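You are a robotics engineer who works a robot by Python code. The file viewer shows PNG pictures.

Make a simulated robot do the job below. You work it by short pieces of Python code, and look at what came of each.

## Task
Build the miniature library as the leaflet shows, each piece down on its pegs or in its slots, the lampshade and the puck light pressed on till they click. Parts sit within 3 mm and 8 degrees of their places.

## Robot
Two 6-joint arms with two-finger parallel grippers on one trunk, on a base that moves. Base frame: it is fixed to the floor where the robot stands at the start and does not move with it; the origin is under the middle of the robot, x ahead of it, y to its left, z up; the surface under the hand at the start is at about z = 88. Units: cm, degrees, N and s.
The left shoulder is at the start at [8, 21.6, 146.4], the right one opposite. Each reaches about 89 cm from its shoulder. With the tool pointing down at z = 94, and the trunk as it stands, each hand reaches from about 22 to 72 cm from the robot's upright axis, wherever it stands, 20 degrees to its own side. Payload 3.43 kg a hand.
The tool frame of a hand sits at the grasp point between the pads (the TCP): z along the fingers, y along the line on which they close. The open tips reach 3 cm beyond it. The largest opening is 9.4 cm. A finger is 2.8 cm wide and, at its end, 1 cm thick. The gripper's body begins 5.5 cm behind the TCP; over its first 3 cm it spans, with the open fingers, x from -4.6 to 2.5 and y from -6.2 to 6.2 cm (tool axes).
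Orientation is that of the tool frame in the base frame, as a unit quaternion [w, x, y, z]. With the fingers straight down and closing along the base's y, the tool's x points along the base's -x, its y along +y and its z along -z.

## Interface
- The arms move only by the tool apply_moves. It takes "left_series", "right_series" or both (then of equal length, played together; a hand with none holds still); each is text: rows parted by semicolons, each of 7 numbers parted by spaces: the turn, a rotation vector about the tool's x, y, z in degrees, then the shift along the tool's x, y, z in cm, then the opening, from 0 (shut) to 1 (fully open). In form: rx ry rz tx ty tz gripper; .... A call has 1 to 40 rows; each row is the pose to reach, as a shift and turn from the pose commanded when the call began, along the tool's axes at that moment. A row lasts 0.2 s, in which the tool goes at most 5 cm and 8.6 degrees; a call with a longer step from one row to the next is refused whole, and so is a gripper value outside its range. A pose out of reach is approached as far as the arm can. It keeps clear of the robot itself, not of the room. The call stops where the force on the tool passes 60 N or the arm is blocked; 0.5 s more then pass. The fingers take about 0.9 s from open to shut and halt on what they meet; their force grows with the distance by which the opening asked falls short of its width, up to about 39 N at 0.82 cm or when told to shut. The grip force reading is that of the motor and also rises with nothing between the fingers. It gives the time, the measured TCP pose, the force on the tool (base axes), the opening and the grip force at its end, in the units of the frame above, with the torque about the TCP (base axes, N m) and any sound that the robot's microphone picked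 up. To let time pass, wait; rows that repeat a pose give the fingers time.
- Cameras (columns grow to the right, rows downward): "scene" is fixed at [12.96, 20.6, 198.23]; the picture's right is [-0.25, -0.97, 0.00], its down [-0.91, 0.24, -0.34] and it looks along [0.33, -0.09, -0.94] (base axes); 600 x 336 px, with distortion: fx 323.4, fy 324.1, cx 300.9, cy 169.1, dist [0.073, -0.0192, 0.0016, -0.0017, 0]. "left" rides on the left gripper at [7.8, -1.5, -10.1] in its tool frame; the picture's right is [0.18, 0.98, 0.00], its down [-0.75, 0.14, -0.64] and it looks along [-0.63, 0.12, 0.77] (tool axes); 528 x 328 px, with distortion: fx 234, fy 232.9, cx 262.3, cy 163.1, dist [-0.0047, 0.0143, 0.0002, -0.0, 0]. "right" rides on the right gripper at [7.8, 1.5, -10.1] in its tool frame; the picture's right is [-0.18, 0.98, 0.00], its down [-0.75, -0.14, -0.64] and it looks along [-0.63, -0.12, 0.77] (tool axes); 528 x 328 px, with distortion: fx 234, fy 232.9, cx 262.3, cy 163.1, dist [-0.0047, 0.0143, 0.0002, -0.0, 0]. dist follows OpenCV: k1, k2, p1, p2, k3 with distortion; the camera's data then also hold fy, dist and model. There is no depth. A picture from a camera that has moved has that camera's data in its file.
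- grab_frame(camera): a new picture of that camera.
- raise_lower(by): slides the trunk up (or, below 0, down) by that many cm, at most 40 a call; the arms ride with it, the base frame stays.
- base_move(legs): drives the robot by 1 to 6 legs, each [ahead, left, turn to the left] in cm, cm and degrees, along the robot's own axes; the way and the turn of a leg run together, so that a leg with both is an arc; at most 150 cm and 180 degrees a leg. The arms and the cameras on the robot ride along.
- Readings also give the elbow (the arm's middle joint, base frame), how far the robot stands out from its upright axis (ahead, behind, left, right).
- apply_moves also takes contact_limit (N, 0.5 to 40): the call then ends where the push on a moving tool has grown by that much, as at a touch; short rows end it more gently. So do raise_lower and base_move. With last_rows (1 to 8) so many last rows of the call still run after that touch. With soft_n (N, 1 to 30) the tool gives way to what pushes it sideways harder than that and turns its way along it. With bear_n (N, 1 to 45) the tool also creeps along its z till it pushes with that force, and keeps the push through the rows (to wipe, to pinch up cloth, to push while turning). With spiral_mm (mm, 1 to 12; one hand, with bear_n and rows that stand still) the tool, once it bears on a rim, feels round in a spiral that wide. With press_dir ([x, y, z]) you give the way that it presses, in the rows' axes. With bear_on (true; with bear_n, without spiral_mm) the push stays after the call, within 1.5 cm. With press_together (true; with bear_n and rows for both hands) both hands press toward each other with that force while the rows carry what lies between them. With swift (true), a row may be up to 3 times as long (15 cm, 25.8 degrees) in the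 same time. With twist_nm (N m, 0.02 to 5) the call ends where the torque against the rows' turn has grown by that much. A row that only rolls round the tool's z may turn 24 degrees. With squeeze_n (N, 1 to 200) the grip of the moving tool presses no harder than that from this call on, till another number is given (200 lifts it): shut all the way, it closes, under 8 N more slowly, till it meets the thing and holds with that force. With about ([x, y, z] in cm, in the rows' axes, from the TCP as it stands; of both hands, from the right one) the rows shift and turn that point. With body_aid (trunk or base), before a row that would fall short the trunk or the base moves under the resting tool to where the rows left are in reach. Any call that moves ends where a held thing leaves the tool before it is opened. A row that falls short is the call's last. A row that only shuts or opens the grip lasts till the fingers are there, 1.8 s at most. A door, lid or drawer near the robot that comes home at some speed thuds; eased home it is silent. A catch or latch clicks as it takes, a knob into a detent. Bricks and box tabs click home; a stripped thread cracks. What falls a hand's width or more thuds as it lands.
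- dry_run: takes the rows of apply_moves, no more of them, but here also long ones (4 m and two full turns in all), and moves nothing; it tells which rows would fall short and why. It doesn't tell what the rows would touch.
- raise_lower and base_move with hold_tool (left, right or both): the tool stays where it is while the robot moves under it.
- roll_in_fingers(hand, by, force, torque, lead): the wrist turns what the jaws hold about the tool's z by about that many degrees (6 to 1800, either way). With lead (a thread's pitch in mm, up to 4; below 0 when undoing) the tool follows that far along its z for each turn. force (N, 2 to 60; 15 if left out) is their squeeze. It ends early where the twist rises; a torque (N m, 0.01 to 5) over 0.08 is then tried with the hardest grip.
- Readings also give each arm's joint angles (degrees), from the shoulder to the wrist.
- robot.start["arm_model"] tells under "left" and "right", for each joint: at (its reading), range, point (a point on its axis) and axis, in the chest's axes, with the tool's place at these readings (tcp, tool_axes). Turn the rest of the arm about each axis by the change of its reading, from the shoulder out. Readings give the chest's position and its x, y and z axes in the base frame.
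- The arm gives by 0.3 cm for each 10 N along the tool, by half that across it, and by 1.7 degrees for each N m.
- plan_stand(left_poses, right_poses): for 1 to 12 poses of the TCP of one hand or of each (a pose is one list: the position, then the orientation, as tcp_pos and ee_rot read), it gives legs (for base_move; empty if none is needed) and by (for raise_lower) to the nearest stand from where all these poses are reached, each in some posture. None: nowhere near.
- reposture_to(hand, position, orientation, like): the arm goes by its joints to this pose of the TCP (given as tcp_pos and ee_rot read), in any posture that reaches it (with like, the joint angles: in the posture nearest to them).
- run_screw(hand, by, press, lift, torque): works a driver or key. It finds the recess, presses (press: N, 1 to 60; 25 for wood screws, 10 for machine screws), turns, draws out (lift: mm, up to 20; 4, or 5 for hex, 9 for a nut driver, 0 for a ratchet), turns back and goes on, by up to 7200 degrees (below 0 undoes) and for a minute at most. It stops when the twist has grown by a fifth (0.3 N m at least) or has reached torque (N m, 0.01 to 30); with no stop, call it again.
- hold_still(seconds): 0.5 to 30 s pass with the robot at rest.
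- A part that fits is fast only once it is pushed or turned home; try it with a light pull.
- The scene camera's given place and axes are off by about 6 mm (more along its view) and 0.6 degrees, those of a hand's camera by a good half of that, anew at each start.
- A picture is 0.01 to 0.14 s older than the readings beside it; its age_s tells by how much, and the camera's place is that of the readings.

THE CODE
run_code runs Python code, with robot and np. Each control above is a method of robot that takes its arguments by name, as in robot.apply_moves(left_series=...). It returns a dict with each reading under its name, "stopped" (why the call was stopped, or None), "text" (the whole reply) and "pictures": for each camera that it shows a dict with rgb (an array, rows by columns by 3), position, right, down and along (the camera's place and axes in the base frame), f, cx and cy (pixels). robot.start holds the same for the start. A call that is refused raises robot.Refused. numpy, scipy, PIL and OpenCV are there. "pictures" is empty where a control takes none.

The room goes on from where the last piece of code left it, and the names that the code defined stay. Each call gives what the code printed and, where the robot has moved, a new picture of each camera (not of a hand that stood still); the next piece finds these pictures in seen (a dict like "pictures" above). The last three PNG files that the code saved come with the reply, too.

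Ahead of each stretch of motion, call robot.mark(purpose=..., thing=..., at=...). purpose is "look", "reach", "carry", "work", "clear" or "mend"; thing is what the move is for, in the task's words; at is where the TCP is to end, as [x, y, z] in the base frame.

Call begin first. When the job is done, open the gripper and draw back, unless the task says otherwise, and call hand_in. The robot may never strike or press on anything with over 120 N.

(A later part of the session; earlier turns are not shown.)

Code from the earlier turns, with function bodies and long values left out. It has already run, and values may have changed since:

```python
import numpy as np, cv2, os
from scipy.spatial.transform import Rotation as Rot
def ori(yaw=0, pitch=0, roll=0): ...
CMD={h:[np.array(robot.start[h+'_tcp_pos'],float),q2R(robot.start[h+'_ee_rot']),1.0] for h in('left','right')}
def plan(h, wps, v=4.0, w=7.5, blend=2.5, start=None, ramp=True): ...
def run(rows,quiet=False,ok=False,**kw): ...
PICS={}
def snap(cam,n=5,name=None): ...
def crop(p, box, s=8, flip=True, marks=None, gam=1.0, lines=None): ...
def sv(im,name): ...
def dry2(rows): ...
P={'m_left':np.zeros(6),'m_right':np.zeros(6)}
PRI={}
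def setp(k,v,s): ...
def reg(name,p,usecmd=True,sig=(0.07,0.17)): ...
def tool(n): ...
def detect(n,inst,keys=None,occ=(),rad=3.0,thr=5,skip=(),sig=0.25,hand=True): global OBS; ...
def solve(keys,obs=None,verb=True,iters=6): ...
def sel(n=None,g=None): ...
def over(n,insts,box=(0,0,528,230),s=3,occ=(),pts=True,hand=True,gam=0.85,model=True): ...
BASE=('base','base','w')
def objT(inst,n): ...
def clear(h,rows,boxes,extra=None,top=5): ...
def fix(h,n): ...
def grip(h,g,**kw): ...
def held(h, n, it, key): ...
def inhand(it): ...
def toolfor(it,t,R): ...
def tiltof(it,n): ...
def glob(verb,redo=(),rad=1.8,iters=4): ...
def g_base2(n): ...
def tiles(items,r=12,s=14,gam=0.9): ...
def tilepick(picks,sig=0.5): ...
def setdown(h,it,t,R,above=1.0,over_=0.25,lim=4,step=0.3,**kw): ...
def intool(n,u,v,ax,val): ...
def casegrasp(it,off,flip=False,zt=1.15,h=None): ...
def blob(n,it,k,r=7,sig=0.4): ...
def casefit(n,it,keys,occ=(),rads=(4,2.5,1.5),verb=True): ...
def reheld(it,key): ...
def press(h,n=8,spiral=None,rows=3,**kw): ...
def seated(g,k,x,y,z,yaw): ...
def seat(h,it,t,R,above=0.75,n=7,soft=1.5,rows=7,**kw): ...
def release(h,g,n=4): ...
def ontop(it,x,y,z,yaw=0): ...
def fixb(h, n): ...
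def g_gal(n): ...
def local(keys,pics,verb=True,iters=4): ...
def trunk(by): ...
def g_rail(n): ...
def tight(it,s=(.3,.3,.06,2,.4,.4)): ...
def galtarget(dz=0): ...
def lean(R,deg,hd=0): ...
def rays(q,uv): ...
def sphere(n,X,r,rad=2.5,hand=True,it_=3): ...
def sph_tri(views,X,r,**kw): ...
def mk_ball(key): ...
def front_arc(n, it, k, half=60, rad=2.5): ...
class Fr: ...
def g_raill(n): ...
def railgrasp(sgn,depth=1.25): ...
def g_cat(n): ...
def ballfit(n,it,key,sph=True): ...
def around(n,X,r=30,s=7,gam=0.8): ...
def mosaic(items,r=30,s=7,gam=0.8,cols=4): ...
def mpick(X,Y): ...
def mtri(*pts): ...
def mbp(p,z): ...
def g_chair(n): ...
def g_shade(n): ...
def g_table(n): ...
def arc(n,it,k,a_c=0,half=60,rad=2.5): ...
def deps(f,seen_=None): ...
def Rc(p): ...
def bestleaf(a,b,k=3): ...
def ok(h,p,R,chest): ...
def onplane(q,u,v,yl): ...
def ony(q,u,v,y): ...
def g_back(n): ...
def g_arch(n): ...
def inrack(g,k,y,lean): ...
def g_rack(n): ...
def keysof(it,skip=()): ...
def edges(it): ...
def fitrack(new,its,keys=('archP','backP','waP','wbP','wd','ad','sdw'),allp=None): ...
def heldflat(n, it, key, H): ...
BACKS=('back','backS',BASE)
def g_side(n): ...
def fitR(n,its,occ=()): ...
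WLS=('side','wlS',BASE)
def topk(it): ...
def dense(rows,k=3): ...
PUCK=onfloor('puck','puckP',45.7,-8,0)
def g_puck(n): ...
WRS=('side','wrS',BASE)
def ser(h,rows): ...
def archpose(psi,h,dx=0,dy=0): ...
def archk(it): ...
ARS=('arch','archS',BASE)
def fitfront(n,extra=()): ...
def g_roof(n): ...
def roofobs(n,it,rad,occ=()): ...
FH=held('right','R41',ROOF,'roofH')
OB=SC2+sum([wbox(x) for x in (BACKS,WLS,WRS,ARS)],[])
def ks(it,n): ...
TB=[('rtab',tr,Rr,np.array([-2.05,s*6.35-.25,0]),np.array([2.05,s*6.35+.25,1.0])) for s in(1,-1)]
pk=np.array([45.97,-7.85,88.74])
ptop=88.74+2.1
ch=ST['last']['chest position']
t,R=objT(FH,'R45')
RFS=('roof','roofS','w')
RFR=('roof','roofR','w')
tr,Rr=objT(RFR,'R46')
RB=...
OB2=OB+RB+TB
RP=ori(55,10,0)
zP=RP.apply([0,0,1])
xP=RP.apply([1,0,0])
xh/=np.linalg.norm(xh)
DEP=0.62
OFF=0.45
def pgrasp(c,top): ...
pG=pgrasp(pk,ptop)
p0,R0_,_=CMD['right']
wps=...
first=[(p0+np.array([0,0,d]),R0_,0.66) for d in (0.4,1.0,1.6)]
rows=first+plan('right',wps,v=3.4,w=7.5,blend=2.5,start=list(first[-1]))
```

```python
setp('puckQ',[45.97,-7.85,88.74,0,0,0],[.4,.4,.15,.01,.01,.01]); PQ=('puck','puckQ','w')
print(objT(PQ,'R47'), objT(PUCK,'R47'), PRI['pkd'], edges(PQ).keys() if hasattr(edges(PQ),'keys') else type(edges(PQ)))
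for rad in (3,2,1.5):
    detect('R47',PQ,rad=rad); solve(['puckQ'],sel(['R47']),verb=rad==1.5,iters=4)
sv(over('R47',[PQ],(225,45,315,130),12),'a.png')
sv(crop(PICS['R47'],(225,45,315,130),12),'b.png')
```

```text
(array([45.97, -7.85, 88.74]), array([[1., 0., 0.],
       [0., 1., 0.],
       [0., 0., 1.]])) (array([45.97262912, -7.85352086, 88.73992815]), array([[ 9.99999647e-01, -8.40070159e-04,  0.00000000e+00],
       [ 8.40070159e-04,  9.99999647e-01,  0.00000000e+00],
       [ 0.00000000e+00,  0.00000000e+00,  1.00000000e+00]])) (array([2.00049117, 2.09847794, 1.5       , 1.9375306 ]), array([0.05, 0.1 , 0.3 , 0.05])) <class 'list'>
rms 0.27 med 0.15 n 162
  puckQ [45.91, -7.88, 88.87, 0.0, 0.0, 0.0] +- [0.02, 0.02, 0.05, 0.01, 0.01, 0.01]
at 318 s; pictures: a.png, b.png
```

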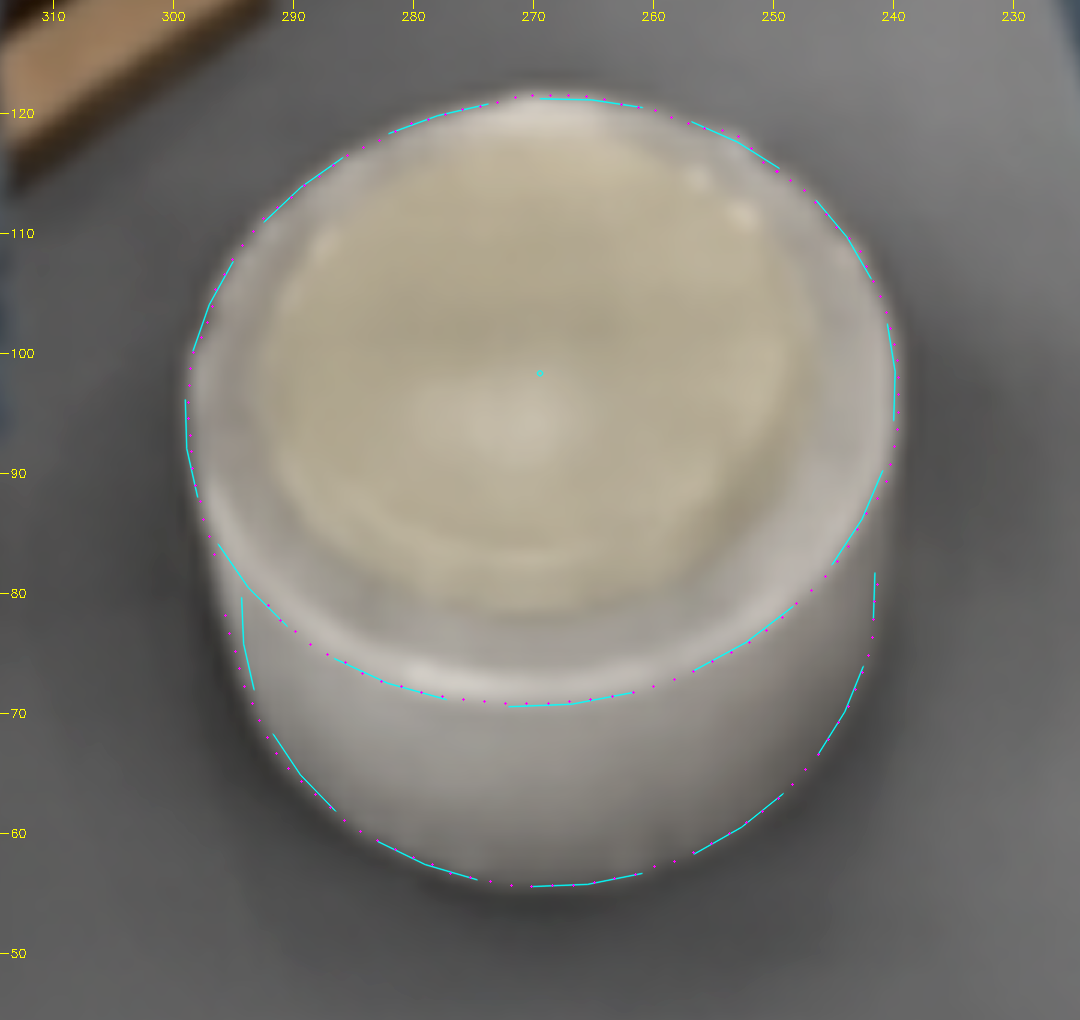

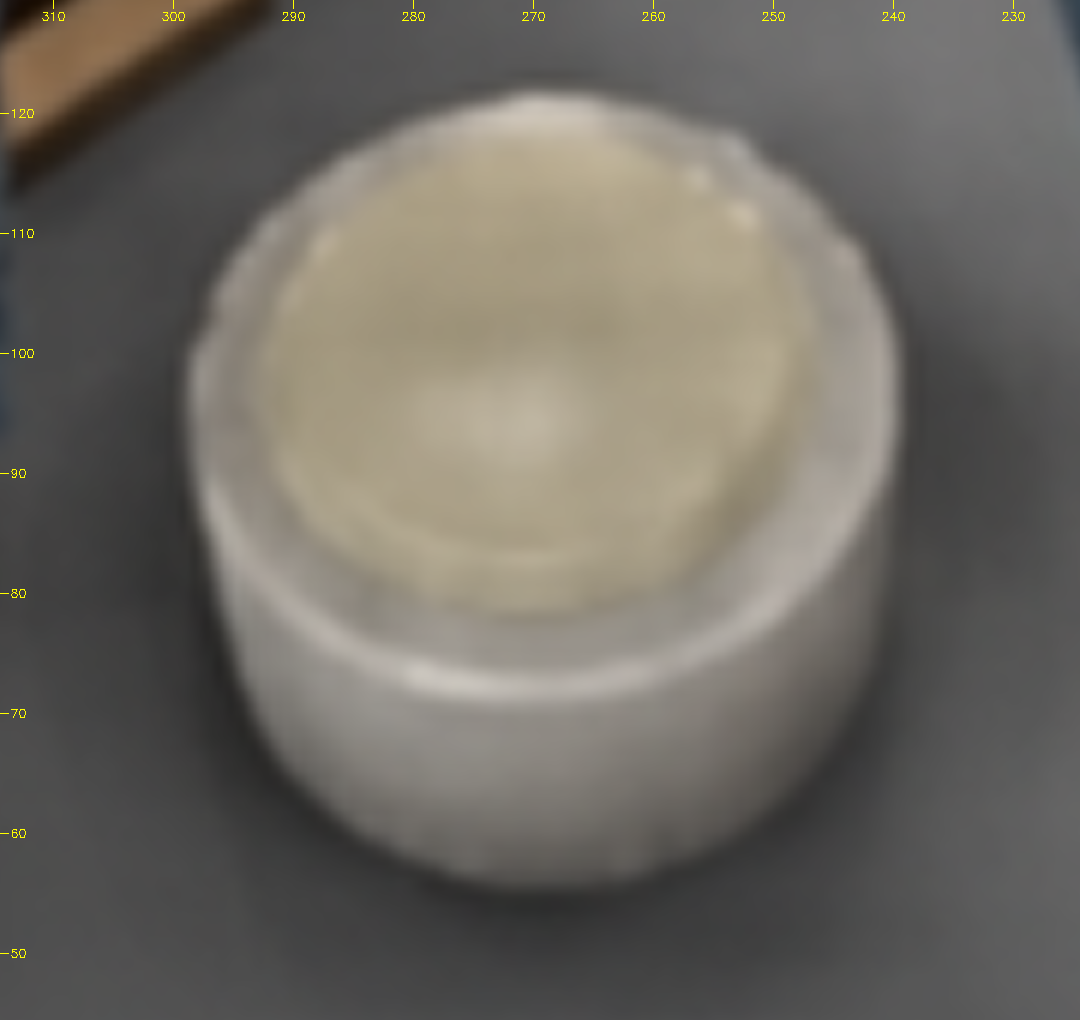

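```python
fix('right','R47')
pG=pgrasp([45.93,-7.87],90.88); print(pG)
rs=plan('right',[(pG,RP,0.54)],v=1.2,w=4)
robot.mark(purpose='reach',thing='puck light',at=[float(x) for x in pG])
r=run({'right':rs})
reg('R48',snap('right'),False); print(tool('R48')[0]-pG)
setp('puckQ',[45.93,-7.87,88.78,0,0,0],[.4,.4,.15,.01,.01,.01])
for rad in (3,2,1.5):
    detect('R48',PQ,rad=rad); solve(['puckQ'],sel(['R48']),verb=rad==1.5,iters=4)
a,B=tool('R48'); t,R=objT(PQ,'R48'); print('puck top centre in tool',B.T@(t+[0,0,2.1]-a))
sv(over('R48',[PQ],(200,45,340,165),8),'a.png')
```

```text
fix [ 0.14 -0.08  0.05] [ 0.24 -0.03 -0.13]
[45.88538663 -7.9337145  93.29256494]
right tcp [45.87 -7.82 93.13] z [ 0.094  0.139 -0.986] yaw 55.4 F [0.0, -0.5, -0.1] T [0.0, -0.01, -0.01] w 5.1 gf 0.1 J [-16.7, 2.6, 0.0, 92.3, 6.0, -87.3, -38.5]
t 320.0 chest [0.2, -0.04, 150.37] stopped: None ["right joints allow a turn about the tool's z of: [210.0, -130.0]"]
[-0.0060781   0.06486811 -0.11872054]
rms 0.41 med 0.18 n 162
  puckQ [45.92, -7.82, 88.8, 0.0, 0.0, 0.0] +- [0.02, 0.02, 0.04, 0.01, 0.01, 0.01]
puck top centre in tool [ 0.31555587 -0.00329577  2.25218113]
at 320 s; pictures: scene, right, a.png
```

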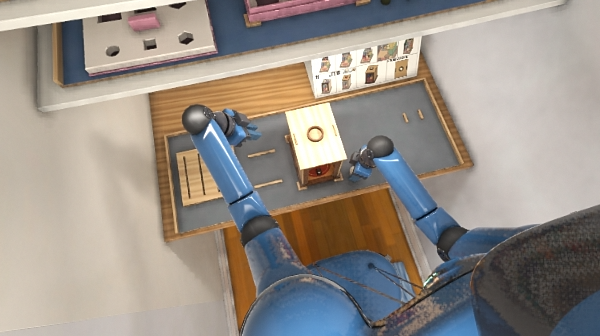

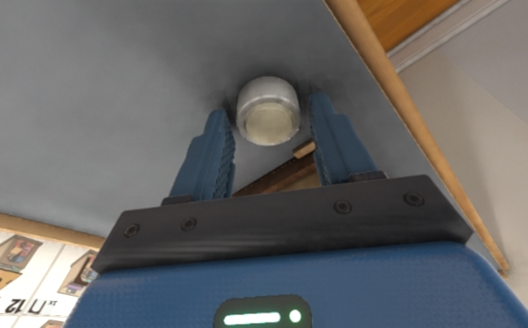

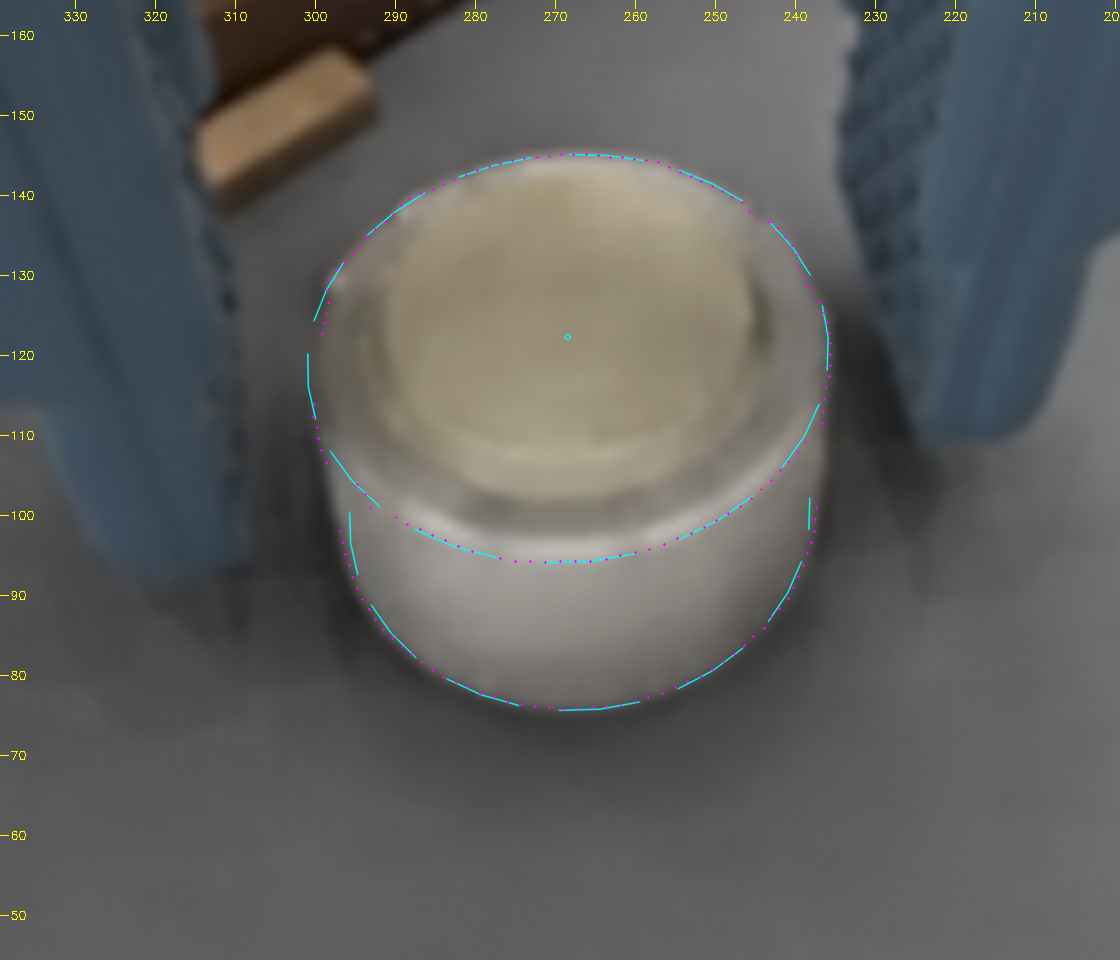

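```python
fix('right','R48')
p0,R0_,_=CMD['right']; p1=p0+np.array([0,0,0.14])
r=run({'right':[(p1,R0_,0.54),(p1,R0_,0.0)]},squeeze_n=35)
reg('R49',snap('right'),False); print(tool('R49')[0]-p1)
setp('puckQ',[45.92,-7.82,88.8,0,0,0],[.4,.4,.1,.01,.5,.5])
for rad in (3,2,1.5):
    arc('R49',PQ,'bot',0,70,rad); detect('R49',PQ,keys=['top'],rad=rad); solve(['puckQ'],sel(['R49']),verb=rad==1.5,iters=4)
a,B=tool('R49'); t,R=objT(PQ,'R49'); print('puck top centre in tool',B.T@(t+[0,0,2.1]-a))
sv(over('R49',[PQ],(200,45,340,165),8),'a.png')
```

```text
fix [-0.01  0.06 -0.12] [-0.27  0.24  0.38]
right tcp [45.86 -7.91 93.37] z [ 0.094  0.139 -0.986] yaw 55.4 F [0.4, -0.2, -0.1] T [-0.01, 0.02, 0.04] w 3.88 gf 34.4 J [-16.7, 2.6, 0.0, 92.6, 6.0, -87.5, -38.4]
t 321.1 chest [0.19, -0.05, 150.37] stopped: None ["right joints allow a turn about the tool's z of: [210.0, -130.0]"]
[-0.0439611  -0.06036756  0.01874164]
rms 0.33 med 0.16 n 125
  puckQ [45.86, -7.86, 88.84, -0.0, 0.12, 0.15] +- [0.02, 0.02, 0.04, 0.01, 0.34, 0.38]
puck top centre in tool [0.33762001 0.02021044 2.36946951]
at 321 s; pictures: scene, right, a.png
```

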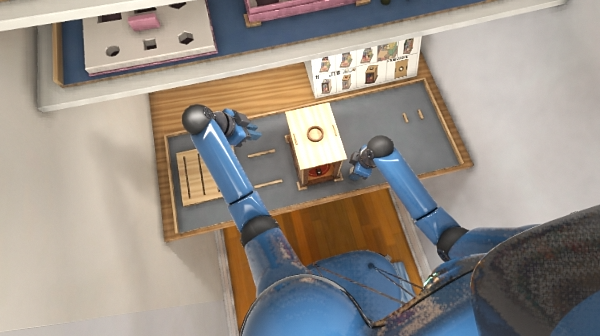

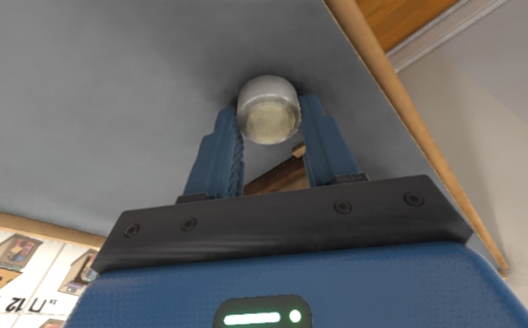

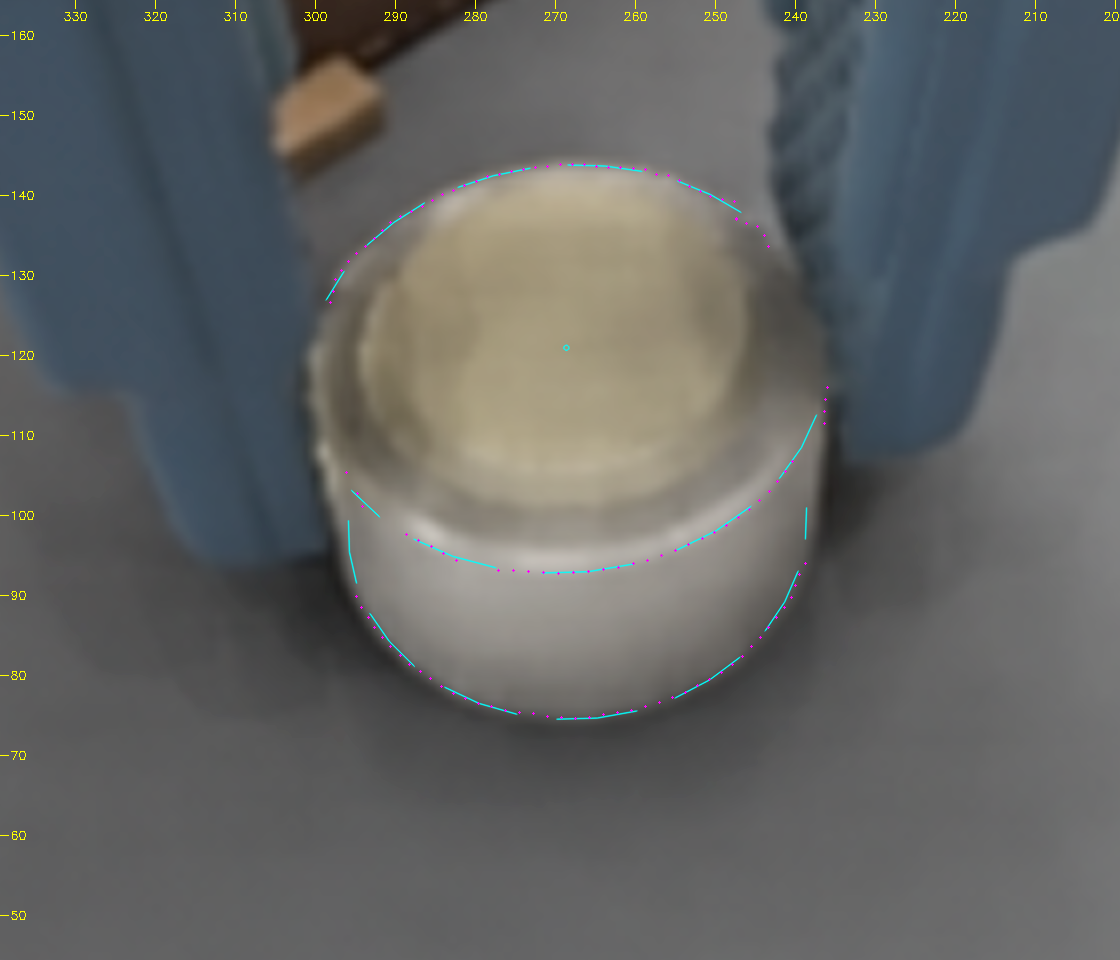

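```python
fix('right','R49')
PH=held('right','R49',PQ,'puckH')
tr,Rr=objT(RFR,'R46'); trL,_=objT(RFS,'L83')
print(tr,trL,P['roofd'][9:])
ringc=tr+Rr@np.array([0,0,0.5])
def Rz(a): return Rot.from_euler('z',a,degrees=True).as_matrix()
tK=np.array([55.53,4.98,107.53])
pK,RK=toolfor(PH,tK,Rz(-20)); print(pK,RK.apply([0,0,1]))
ti,Ri=inhand(PH); th=np.linspace(0,2*np.pi,24)
hp=np.array([ti+Ri@np.array([2*np.cos(a),2*np.sin(a),z]) for a in th for z in (0,0.7,1.4,2.1)])
p0,R0_,_=CMD['right']
first=[(p0+np.array([0,0,d]),R0_,0.0) for d in (0.5,1.4)]
wps=[(p0+np.array([0,-0.6,5]),R0_,0),(np.array([48.0,-10.5,104]),ori(52,12,0),0),(np.array([53.5,-9.5,111.5]),ori(42,13,0),0),(np.array([55.0,-4.5,113.9]),ori(37,11,0),0),(pK+np.array([0,0,1.85]),RK,0)]
rows=first+plan('right',wps,v=3.2,w=7.5,blend=2.5,start=list(first[-1]))
for r_ in rows: print(r_[0].round(1),ok('right',r_[0],r_[1],ch)[0][5],end=' | ')
print()
clear('right',dense(rows[2:],4),[b for b in OB2 if b[0]!='puck'],hp,top=7)
print(dry2({'right':rows}))
clear('right',[(pK,RK,0.413)],[b for b in OB2 if b[0]!='puck'],top=4)
```

```text
fix [-0.04 -0.06  0.02] [ 0.03 -0.05  0.  ]
[ 55.48223607   5.00848879 107.02843349] [ 55.62921072   5.03134283 107.15482616] [0.02604888 0.03259785]
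[ 55.48056997   4.93701901 112.02253935] [ 0.13871154  0.09507187 -0.98575882]
[45.8 -7.9 93.8] -88.0 | [45.8 -7.9 94.7] -90.0 | [45.8 -8.1 95.7] -92.0 | [46.  -8.5 98.1] -96.0 | [ 46.8  -9.4 100.9] -100.0 | [ 48.  -10.2 103.7] -104.0 | [ 49.7 -10.2 106.3] -107.0 | [ 51.5  -9.9 108.8] -110.0 | [ 53.2  -9.1 111.1] -112.0 | [ 54.3  -7.  112.7] -114.0 | [ 54.9  -4.2 113.7] -114.0 | [ 55.2  -1.1 113.9] -114.0 | [ 55.3   2.1 113.9] -112.0 | [ 55.4   4.2 113.9] -111.0 | [ 55.5   4.9 113.9] -111.0 | 
[('held', 'ring', 0.68), ('wrist', 'shelf', 0.7), ('held', 'rtab', 1.23), ('held', 'wrS', 1.3), ('held', 'roof', 1.55), ('tip+', 'ring', 1.98), ('tip-', 'ring', 1.98)]
True
[('tip+', 'ring', 0.12), ('tip-', 'ring', 0.14), ('tip+', 'roof', 1.29), ('tip-', 'roof', 1.31)]
at 321 s; pictures: scene
```

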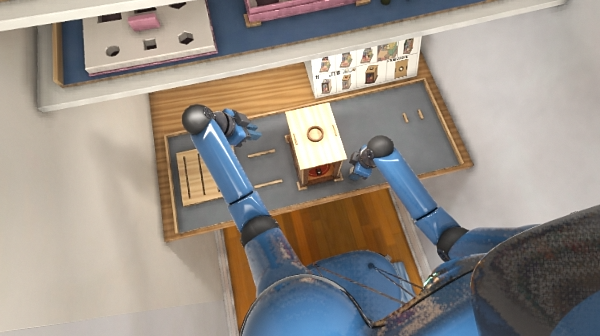

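```python
wps=[(p0+np.array([0,-0.6,5]),R0_,0),(np.array([48.3,-10.5,104]),ori(50,13,0),0),(np.array([54,-9.5,111.3]),ori(40,16,0),0),(np.array([55.3,-4.5,113.7]),ori(36,14,0),0),(pK+np.array([0,0,1.85]),RK,0)]
rows=first+plan('right',wps,v=3.0,w=7.5,blend=2.5,start=list(first[-1]))
print([ok('right',r_[0],r_[1],ch)[0][5] for r_ in rows])
clear('right',dense(rows[2:],4),[b for b in OB2 if b[0]!='puck'],hp,top=5)
assert dry2({'right':rows})
robot.mark(purpose='carry',thing='puck light',at=[float(x) for x in pK])
r=run({'right':rows})
reg('R50',snap('right'),False); reg('L84',snap('left'),False); P['p_L84']=P['p_L80'].copy()
print(tool('R50')[0]-CMD['right'][0])
sv(over('R50',[PH,RFR],(200,25,340,165),7),'a.png')
sv(crop(PICS['L84'],(130,135,210,205),14),'b.png')
```

```text
[np.float64(-88.0), np.float64(-90.0), np.float64(-92.0), np.float64(-96.0), np.float64(-99.0), np.float64(-102.0), np.float64(-104.0), np.float64(-106.0), np.float64(-108.0), np.float64(-109.0), np.float64(-111.0), np.float64(-112.0), np.float64(-112.0), np.float64(-111.0), np.float64(-111.0), np.float64(-111.0)]
[('held', 'ring', 0.61), ('wrist', 'shelf', 0.72), ('held', 'rtab', 1.04), ('held', 'wrS', 1.15), ('held', 'roof', 1.38)]
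right tcp [ 55.67   4.68 114.05] z [ 0.149  0.102 -0.984] yaw 35.3 F [0.1, -1.2, -0.8] T [-0.02, 0.0, 0.01] w 3.91 gf 34.4 J [-28.6, 30.3, 0.0, 90.8, 0.9, -110.9, -6.3]
t 324.8 chest [0.21, -0.06, 150.37] stopped: None ["right joints allow a turn about the tool's z of: [170.0, -160.0]"]
[ 0.16135111 -0.28566086  0.22637603]
at 325 s; pictures: scene, right, a.png, b.png
```

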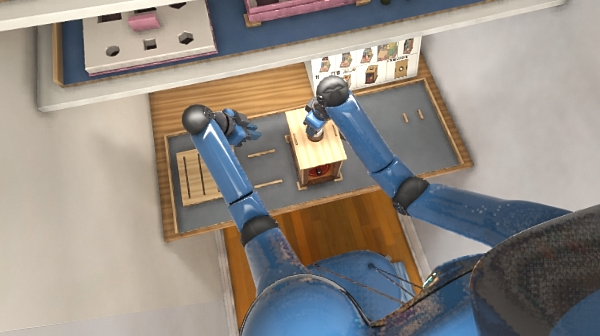

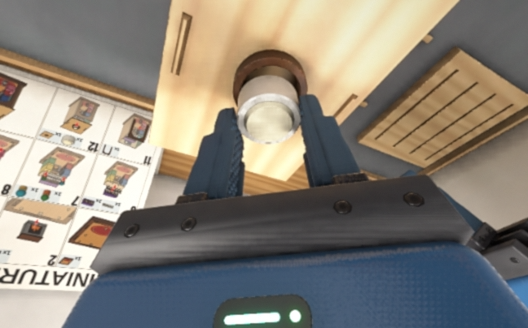

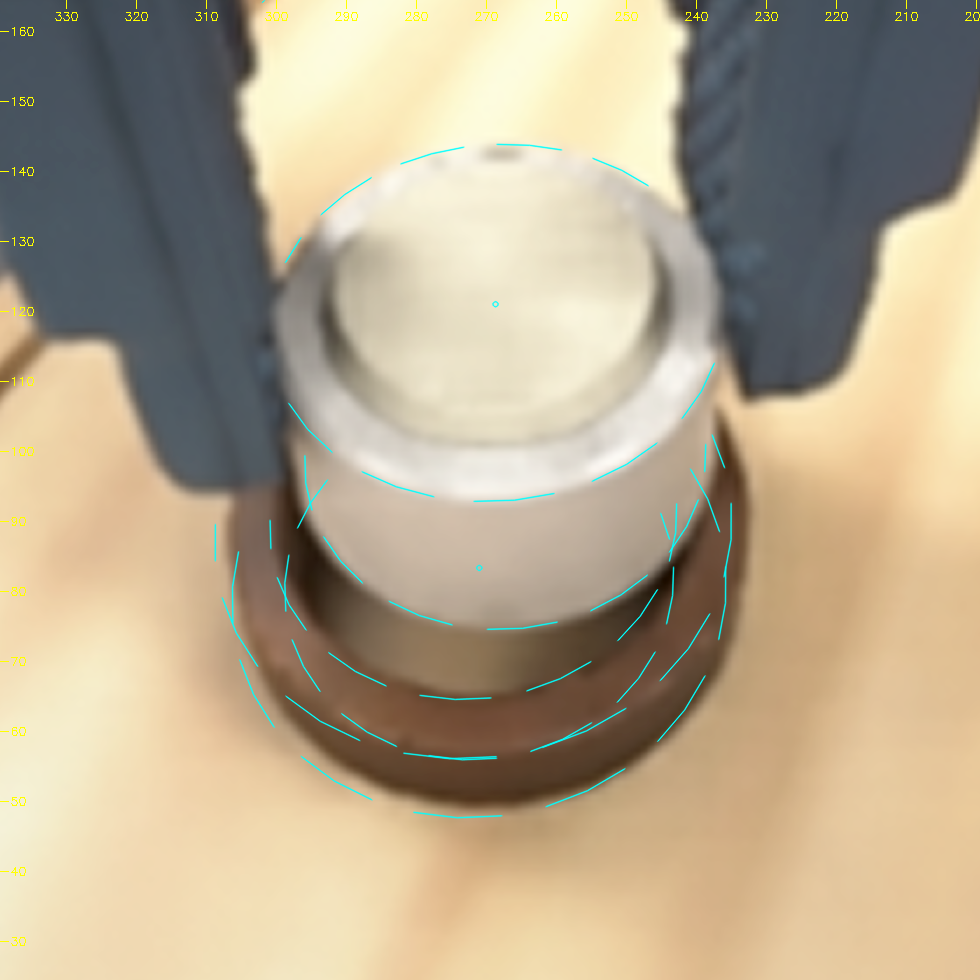

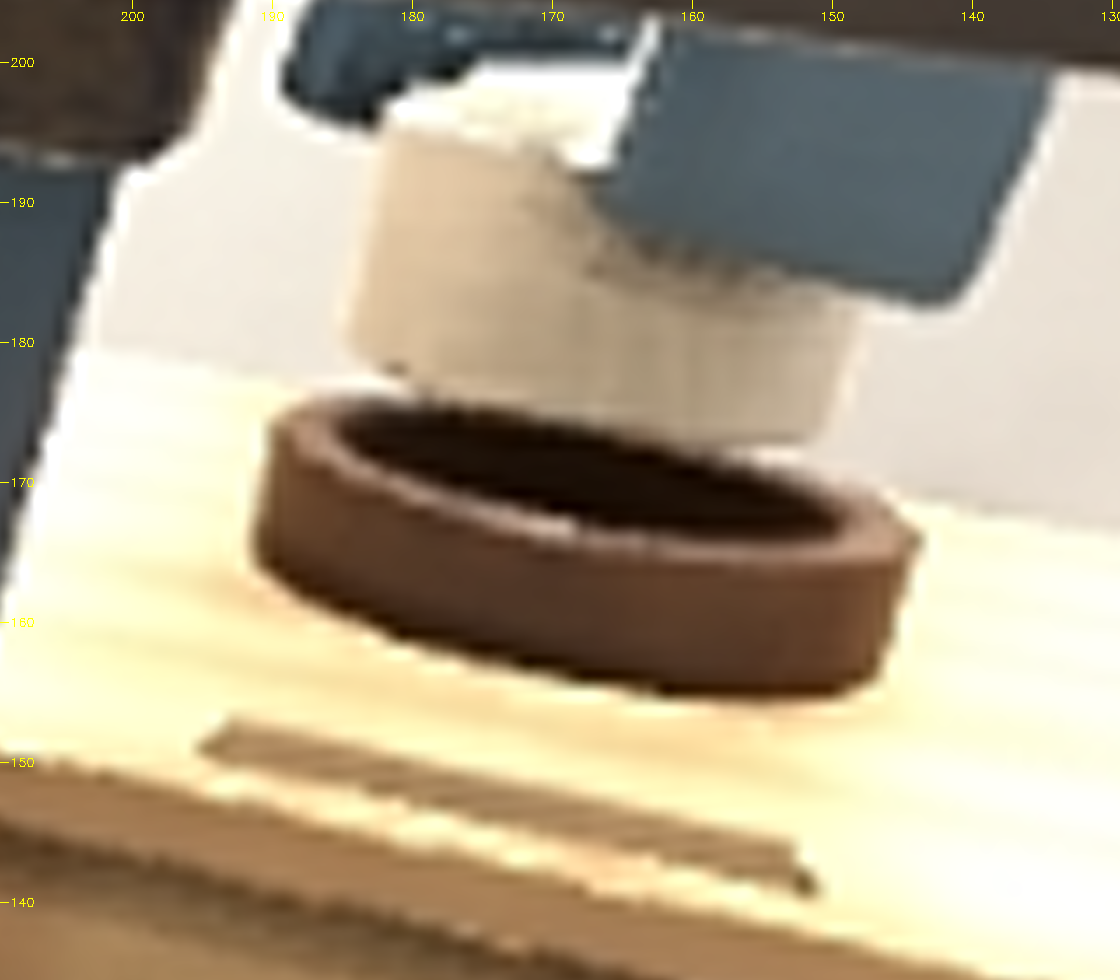

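```python
setp('roofR2',P['roofR'].copy(),[.5,.5,.3,1.5,.4,.4]); RF2=('roof','roofR2','w')
for rad in (4,3,2,1.5):
    detect('R50',RF2,keys=['bx01','by01','bx11','by11'],rad=rad,occ=[PH]); arc('R50',RF2,'rb',0,70,rad); arc('R50',RF2,'ri',0,70,min(rad,2.5))
    solve(['roofR2'],sel(['R50'],['roof']),verb=rad==1.5,iters=4)
print(tiltof(PH,'R50'), tiltof(RF2,'R50'))
sv(over('R50',[PH,RF2],(140,0,480,200),3.8),'a.png')
sv(over('R50',[PH,RF2],(215,35,325,150),8),'c.png')
# left camera
t,R=objT(PH,'R50')
setp('puckL',[*t,0,0,0],[.5,.5,.4,.01,.6,.6]); PL=('puck','puckL','w')
sv(over('L84',[PL,RFS],(130,135,210,205),14,hand=False),'b.png')
print([ (e[0] if isinstance(e,(tuple,list)) else e) for e in edges(RF2)][:40])
```

```text
rms 0.39 med 0.16 n 373
  roofR2 [55.56, 4.88, 107.13, -0.85, 0.23, -0.2] +- [0.01, 0.01, 0.02, 0.11, 0.13, 0.09]
(array([ 55.74,   4.72, 109.61]), 'yaw -20.1', 'lean(x,y)', array([-0.6, -0.3])) (array([ 55.56,   4.88, 107.13]), 'yaw -0.9', 'lean(x,y)', array([-0.2, -0.2]))
['bx00', 'by00', 'bz00', 'bx01', 'by01', 'bz01', 'bx10', 'by10', 'bz10', 'bx11', 'by11', 'bz11', 'slx0', 'slx1', 'sly0', 'sly1', 'srx0', 'srx1', 'sry0', 'sry1']
at 325 s; pictures: a.png, c.png, b.png
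```

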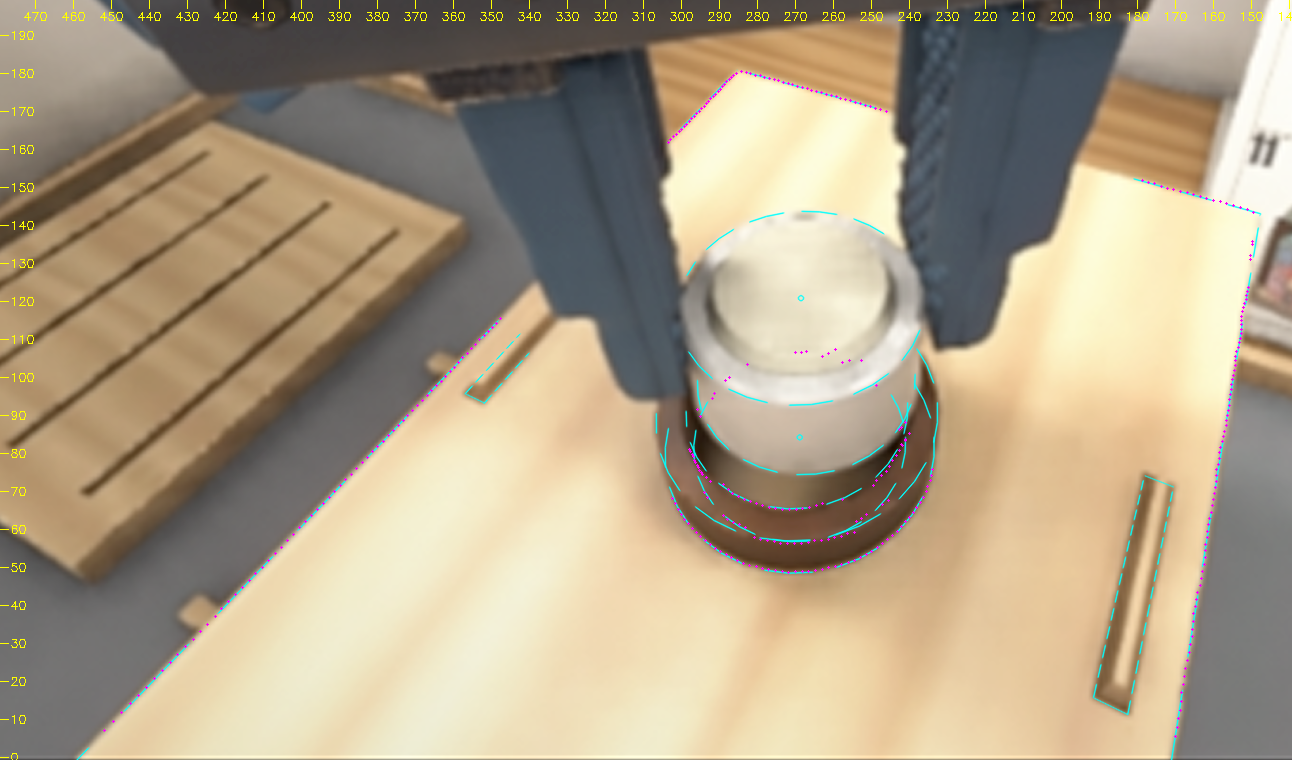

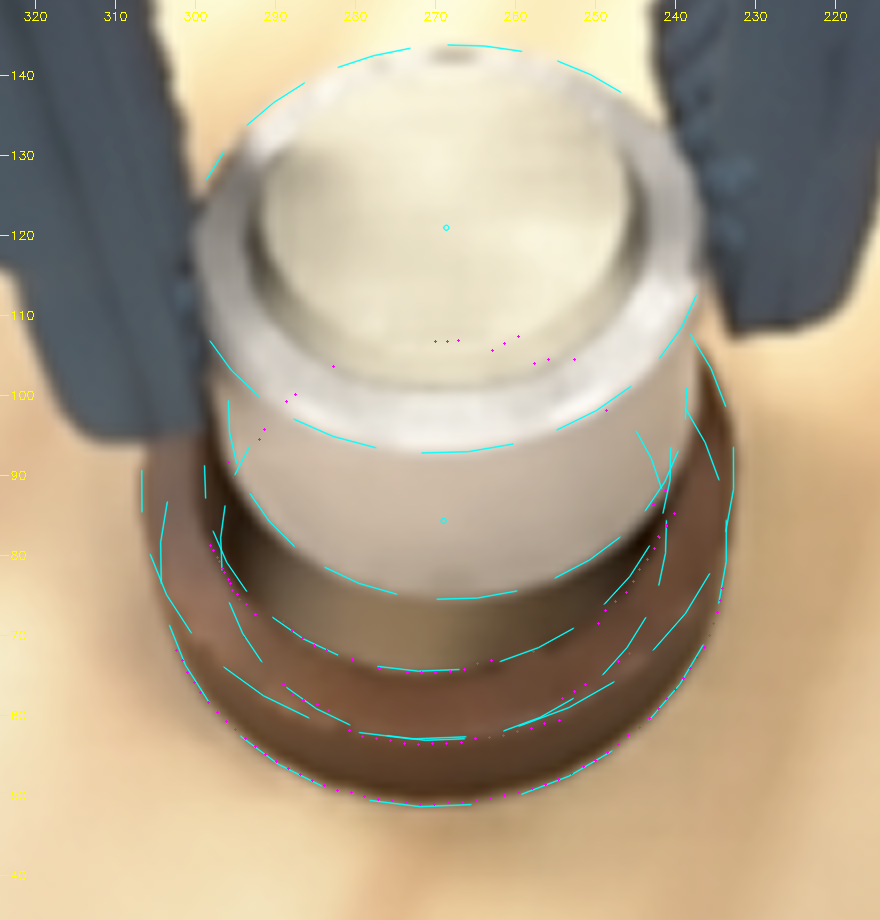

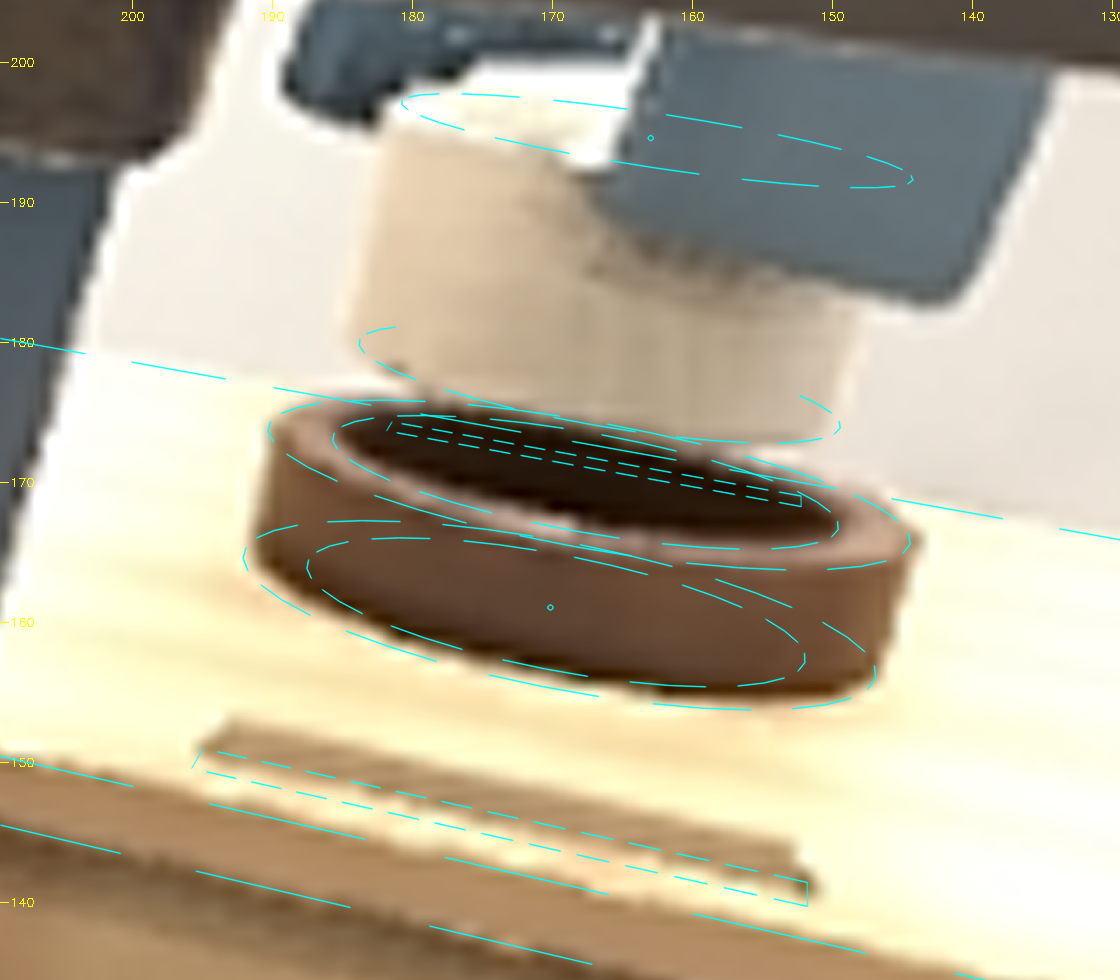

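```python
fix('right','R50')
tr,Rr=objT(RF2,'R50'); tK=tr+Rr@np.array([0.02,0,0.5]); tK[2]=107.6
t,R=objT(PH,'R50'); yw=np.degrees(np.arctan2(R[1,0],R[0,0]))
pK,RK=toolfor(PH,tK,Rz(yw)); print(pK, CMD['right'][0])
rs=plan('right',[(pK+np.array([0,0,1.35]),RK,None)],v=1.0,w=4)
r=run({'right':rs})
reg('R51',snap('right'),False); reg('L85',snap('left'),False); P['p_L85']=P['p_L80'].copy()
setp('roofR3',P['roofR2'].copy(),[.5,.5,.3,1.5,.4,.4]); RF3=('roof','roofR3','w')
for rad in (4,3,2,1.5):
    detect('R51',RF3,keys=['bx01','by01','bx11','by11'],rad=rad,occ=[PH]); arc('R51',RF3,'rb',0,70,rad)
    solve(['roofR3'],sel(['R51'],['roof']),verb=rad==1.5,iters=4)
print(tiltof(PH,'R51'), tiltof(RF3,'R51'))
sv(over('R51',[PH,RF3],(215,35,325,150),8),'a.png')
sv(crop(PICS['L85'],(130,135,210,205),14),'b.png')
```

```text
fix [ 0.16 -0.29  0.23] [ 0.32 -0.58 -0.09]
[ 55.53040159   4.83582017 112.09253935] [ 55.64192108   4.65135815 114.09891538]
right tcp [ 55.38   5.02 113.42] z [ 0.138  0.092 -0.986] yaw 35.4 F [-0.6, -0.7, 0.7] T [-0.03, -0.04, -0.03] w 3.91 gf 34.4 J [-29.0, 30.1, 0.0, 89.9, 0.9, -110.5, -5.9]
t 325.7 chest [0.21, -0.05, 150.37] stopped: None ["right joints allow a turn about the tool's z of: [170.0, -160.0]"]
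rms 0.15 med 0.09 n 284
  roofR3 [55.51, 5.06, 107.13, -0.77, 0.04, -0.12] +- [0.01, 0.01, 0.02, 0.1, 0.14, 0.1]
(array([ 55.36,   5.13, 108.89]), 'yaw -20.0', 'lean(x,y)', array([0.1, 0.1])) (array([ 55.51,   5.06, 107.13]), 'yaw -0.8', 'lean(x,y)', array([-0.1, -0. ]))
at 326 s; pictures: scene, right, a.png, b.png
```

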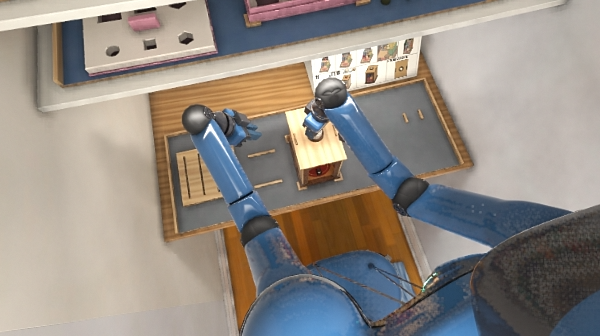

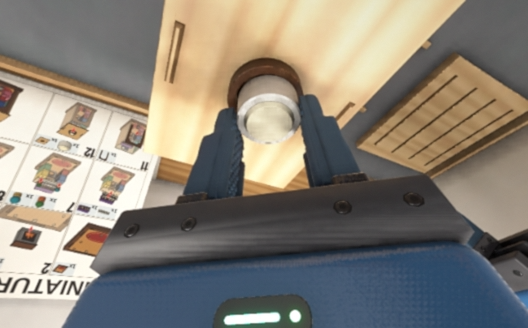

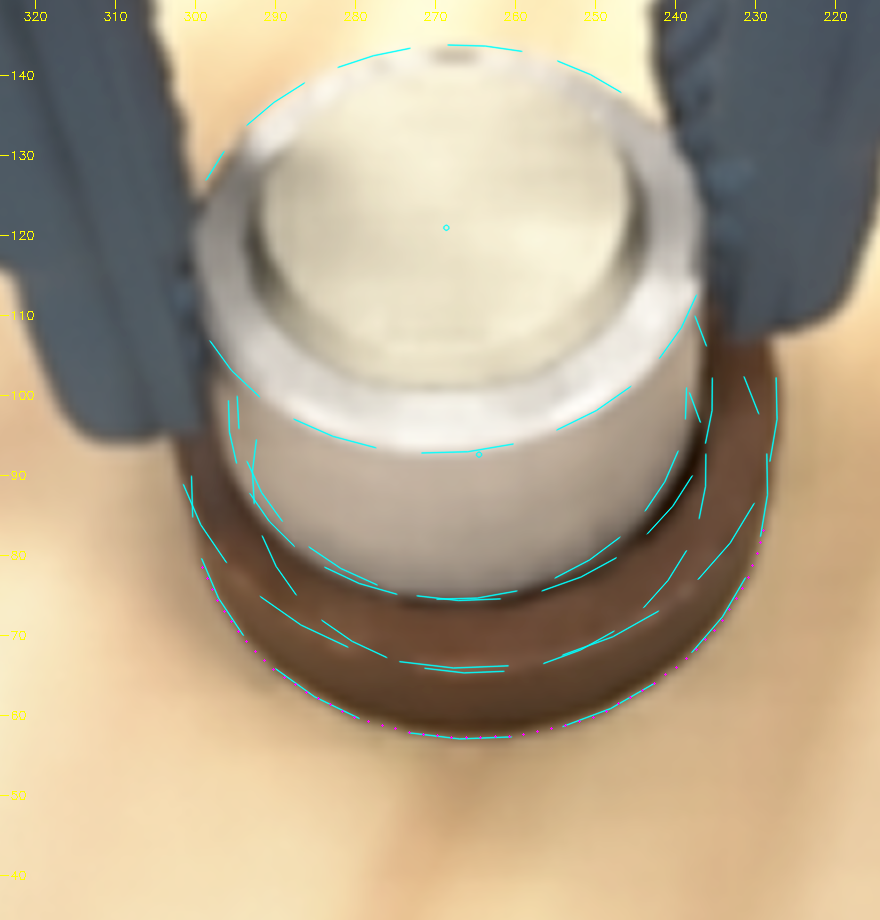

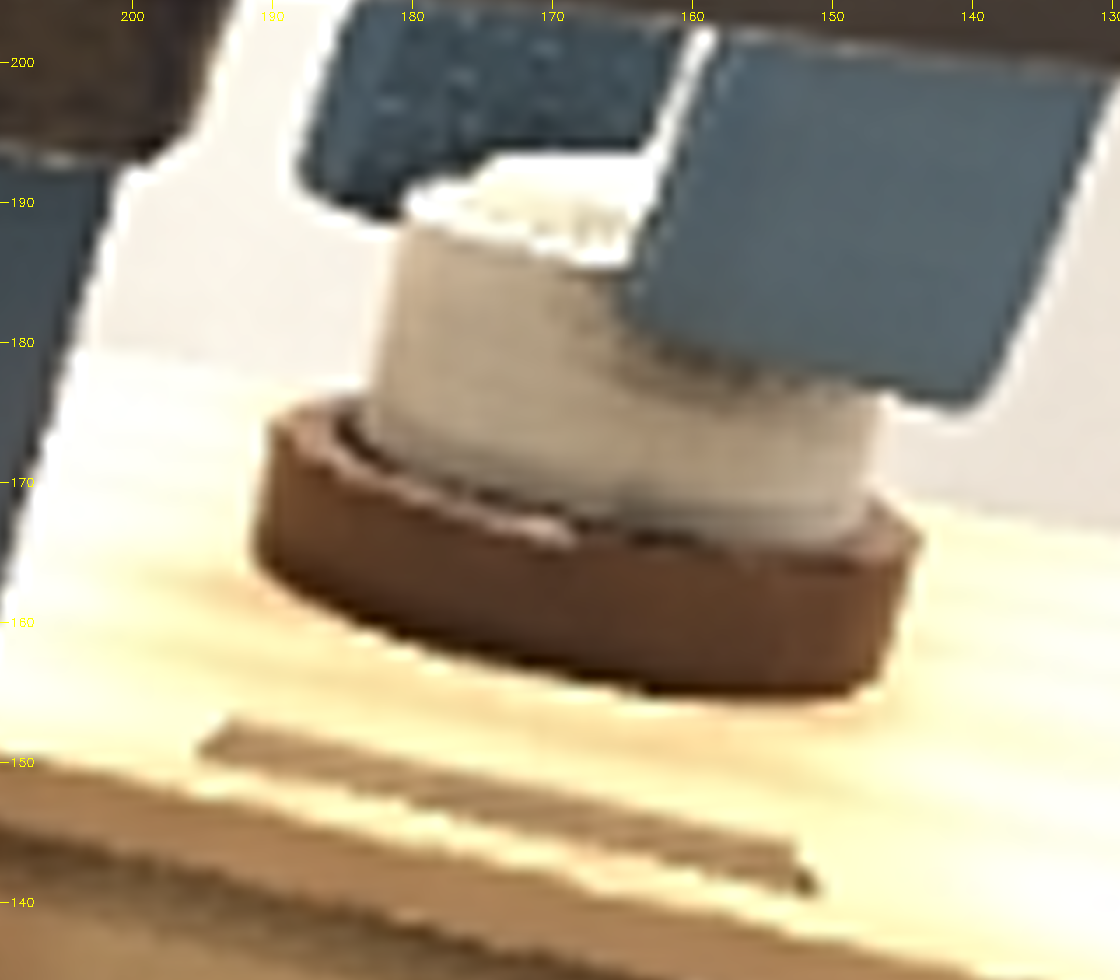

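```python
print(tool('R51')[0]-CMD['right'][0])
fix('right','R51')
p0,R0_,_=CMD['right']; p1=p0+np.array([0.16,-0.07,0.0])
r=run({'right':[(p1,R0_,0.0)]})
def chk(nr,nl):
    reg(nr,snap('right'),False); reg(nl,snap('left'),False); P['p_'+nl]=P['p_L80'].copy()
    key='roof_'+nr; setp(key,P['roofR3'].copy(),[.5,.5,.3,1.5,.4,.4]); it=('roof',key,'w')
    for rad in (4,3,2,1.5):
        detect(nr,it,keys=['bx01','by01','bx11','by11'],rad=rad,occ=[PH]); arc(nr,it,'rb',0,70,rad)
        solve([key],sel([nr],['roof']),verb=rad==1.5,iters=4)
    print(tiltof(PH,nr), tiltof(it,nr)); print('puck - ring floor',(objT(PH,nr)[0]-objT(it,nr)[0]-[0.02,0,0.5]).round(2))
    sv(over(nr,[PH,it],(215,35,325,150),8),'a.png')
    sv(crop(PICS[nl],(130,135,210,205),14),'b.png'); return it
it=chk('R52','L86')
```

```text
[-0.2166509   0.25615237 -0.05680474]
fix [-0.22  0.26 -0.06] [-0.11  0.1   0.13]
right tcp [ 55.52   5.19 113.34] z [ 0.138  0.092 -0.986] yaw 35.4 F [-1.1, 0.3, 0.4] T [-0.01, -0.01, 0.02] w 3.91 gf 34.2 J [-28.9, 30.3, 0.0, 89.6, 0.9, -110.4, -6.0]
t 326.0 chest [0.21, -0.04, 150.37] stopped: None ["right joints allow a turn about the tool's z of: [170.0, -160.0]"]
rms 0.15 med 0.09 n 286
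  roof_R52 [55.56, 5.06, 107.19, -0.76, -0.04, -0.16] +- [0.01, 0.01, 0.02, 0.1, 0.14, 0.1]
(array([ 55.52,   5.12, 108.91]), 'yaw -20.0', 'lean(x,y)', array([0.1, 0.2])) (array([ 55.56,   5.06, 107.19]), 'yaw -0.8', 'lean(x,y)', array([-0.2,  0. ]))
puck - ring floor [-0.07  0.06  1.22]
at 326 s; pictures: scene, a.png, b.png
```

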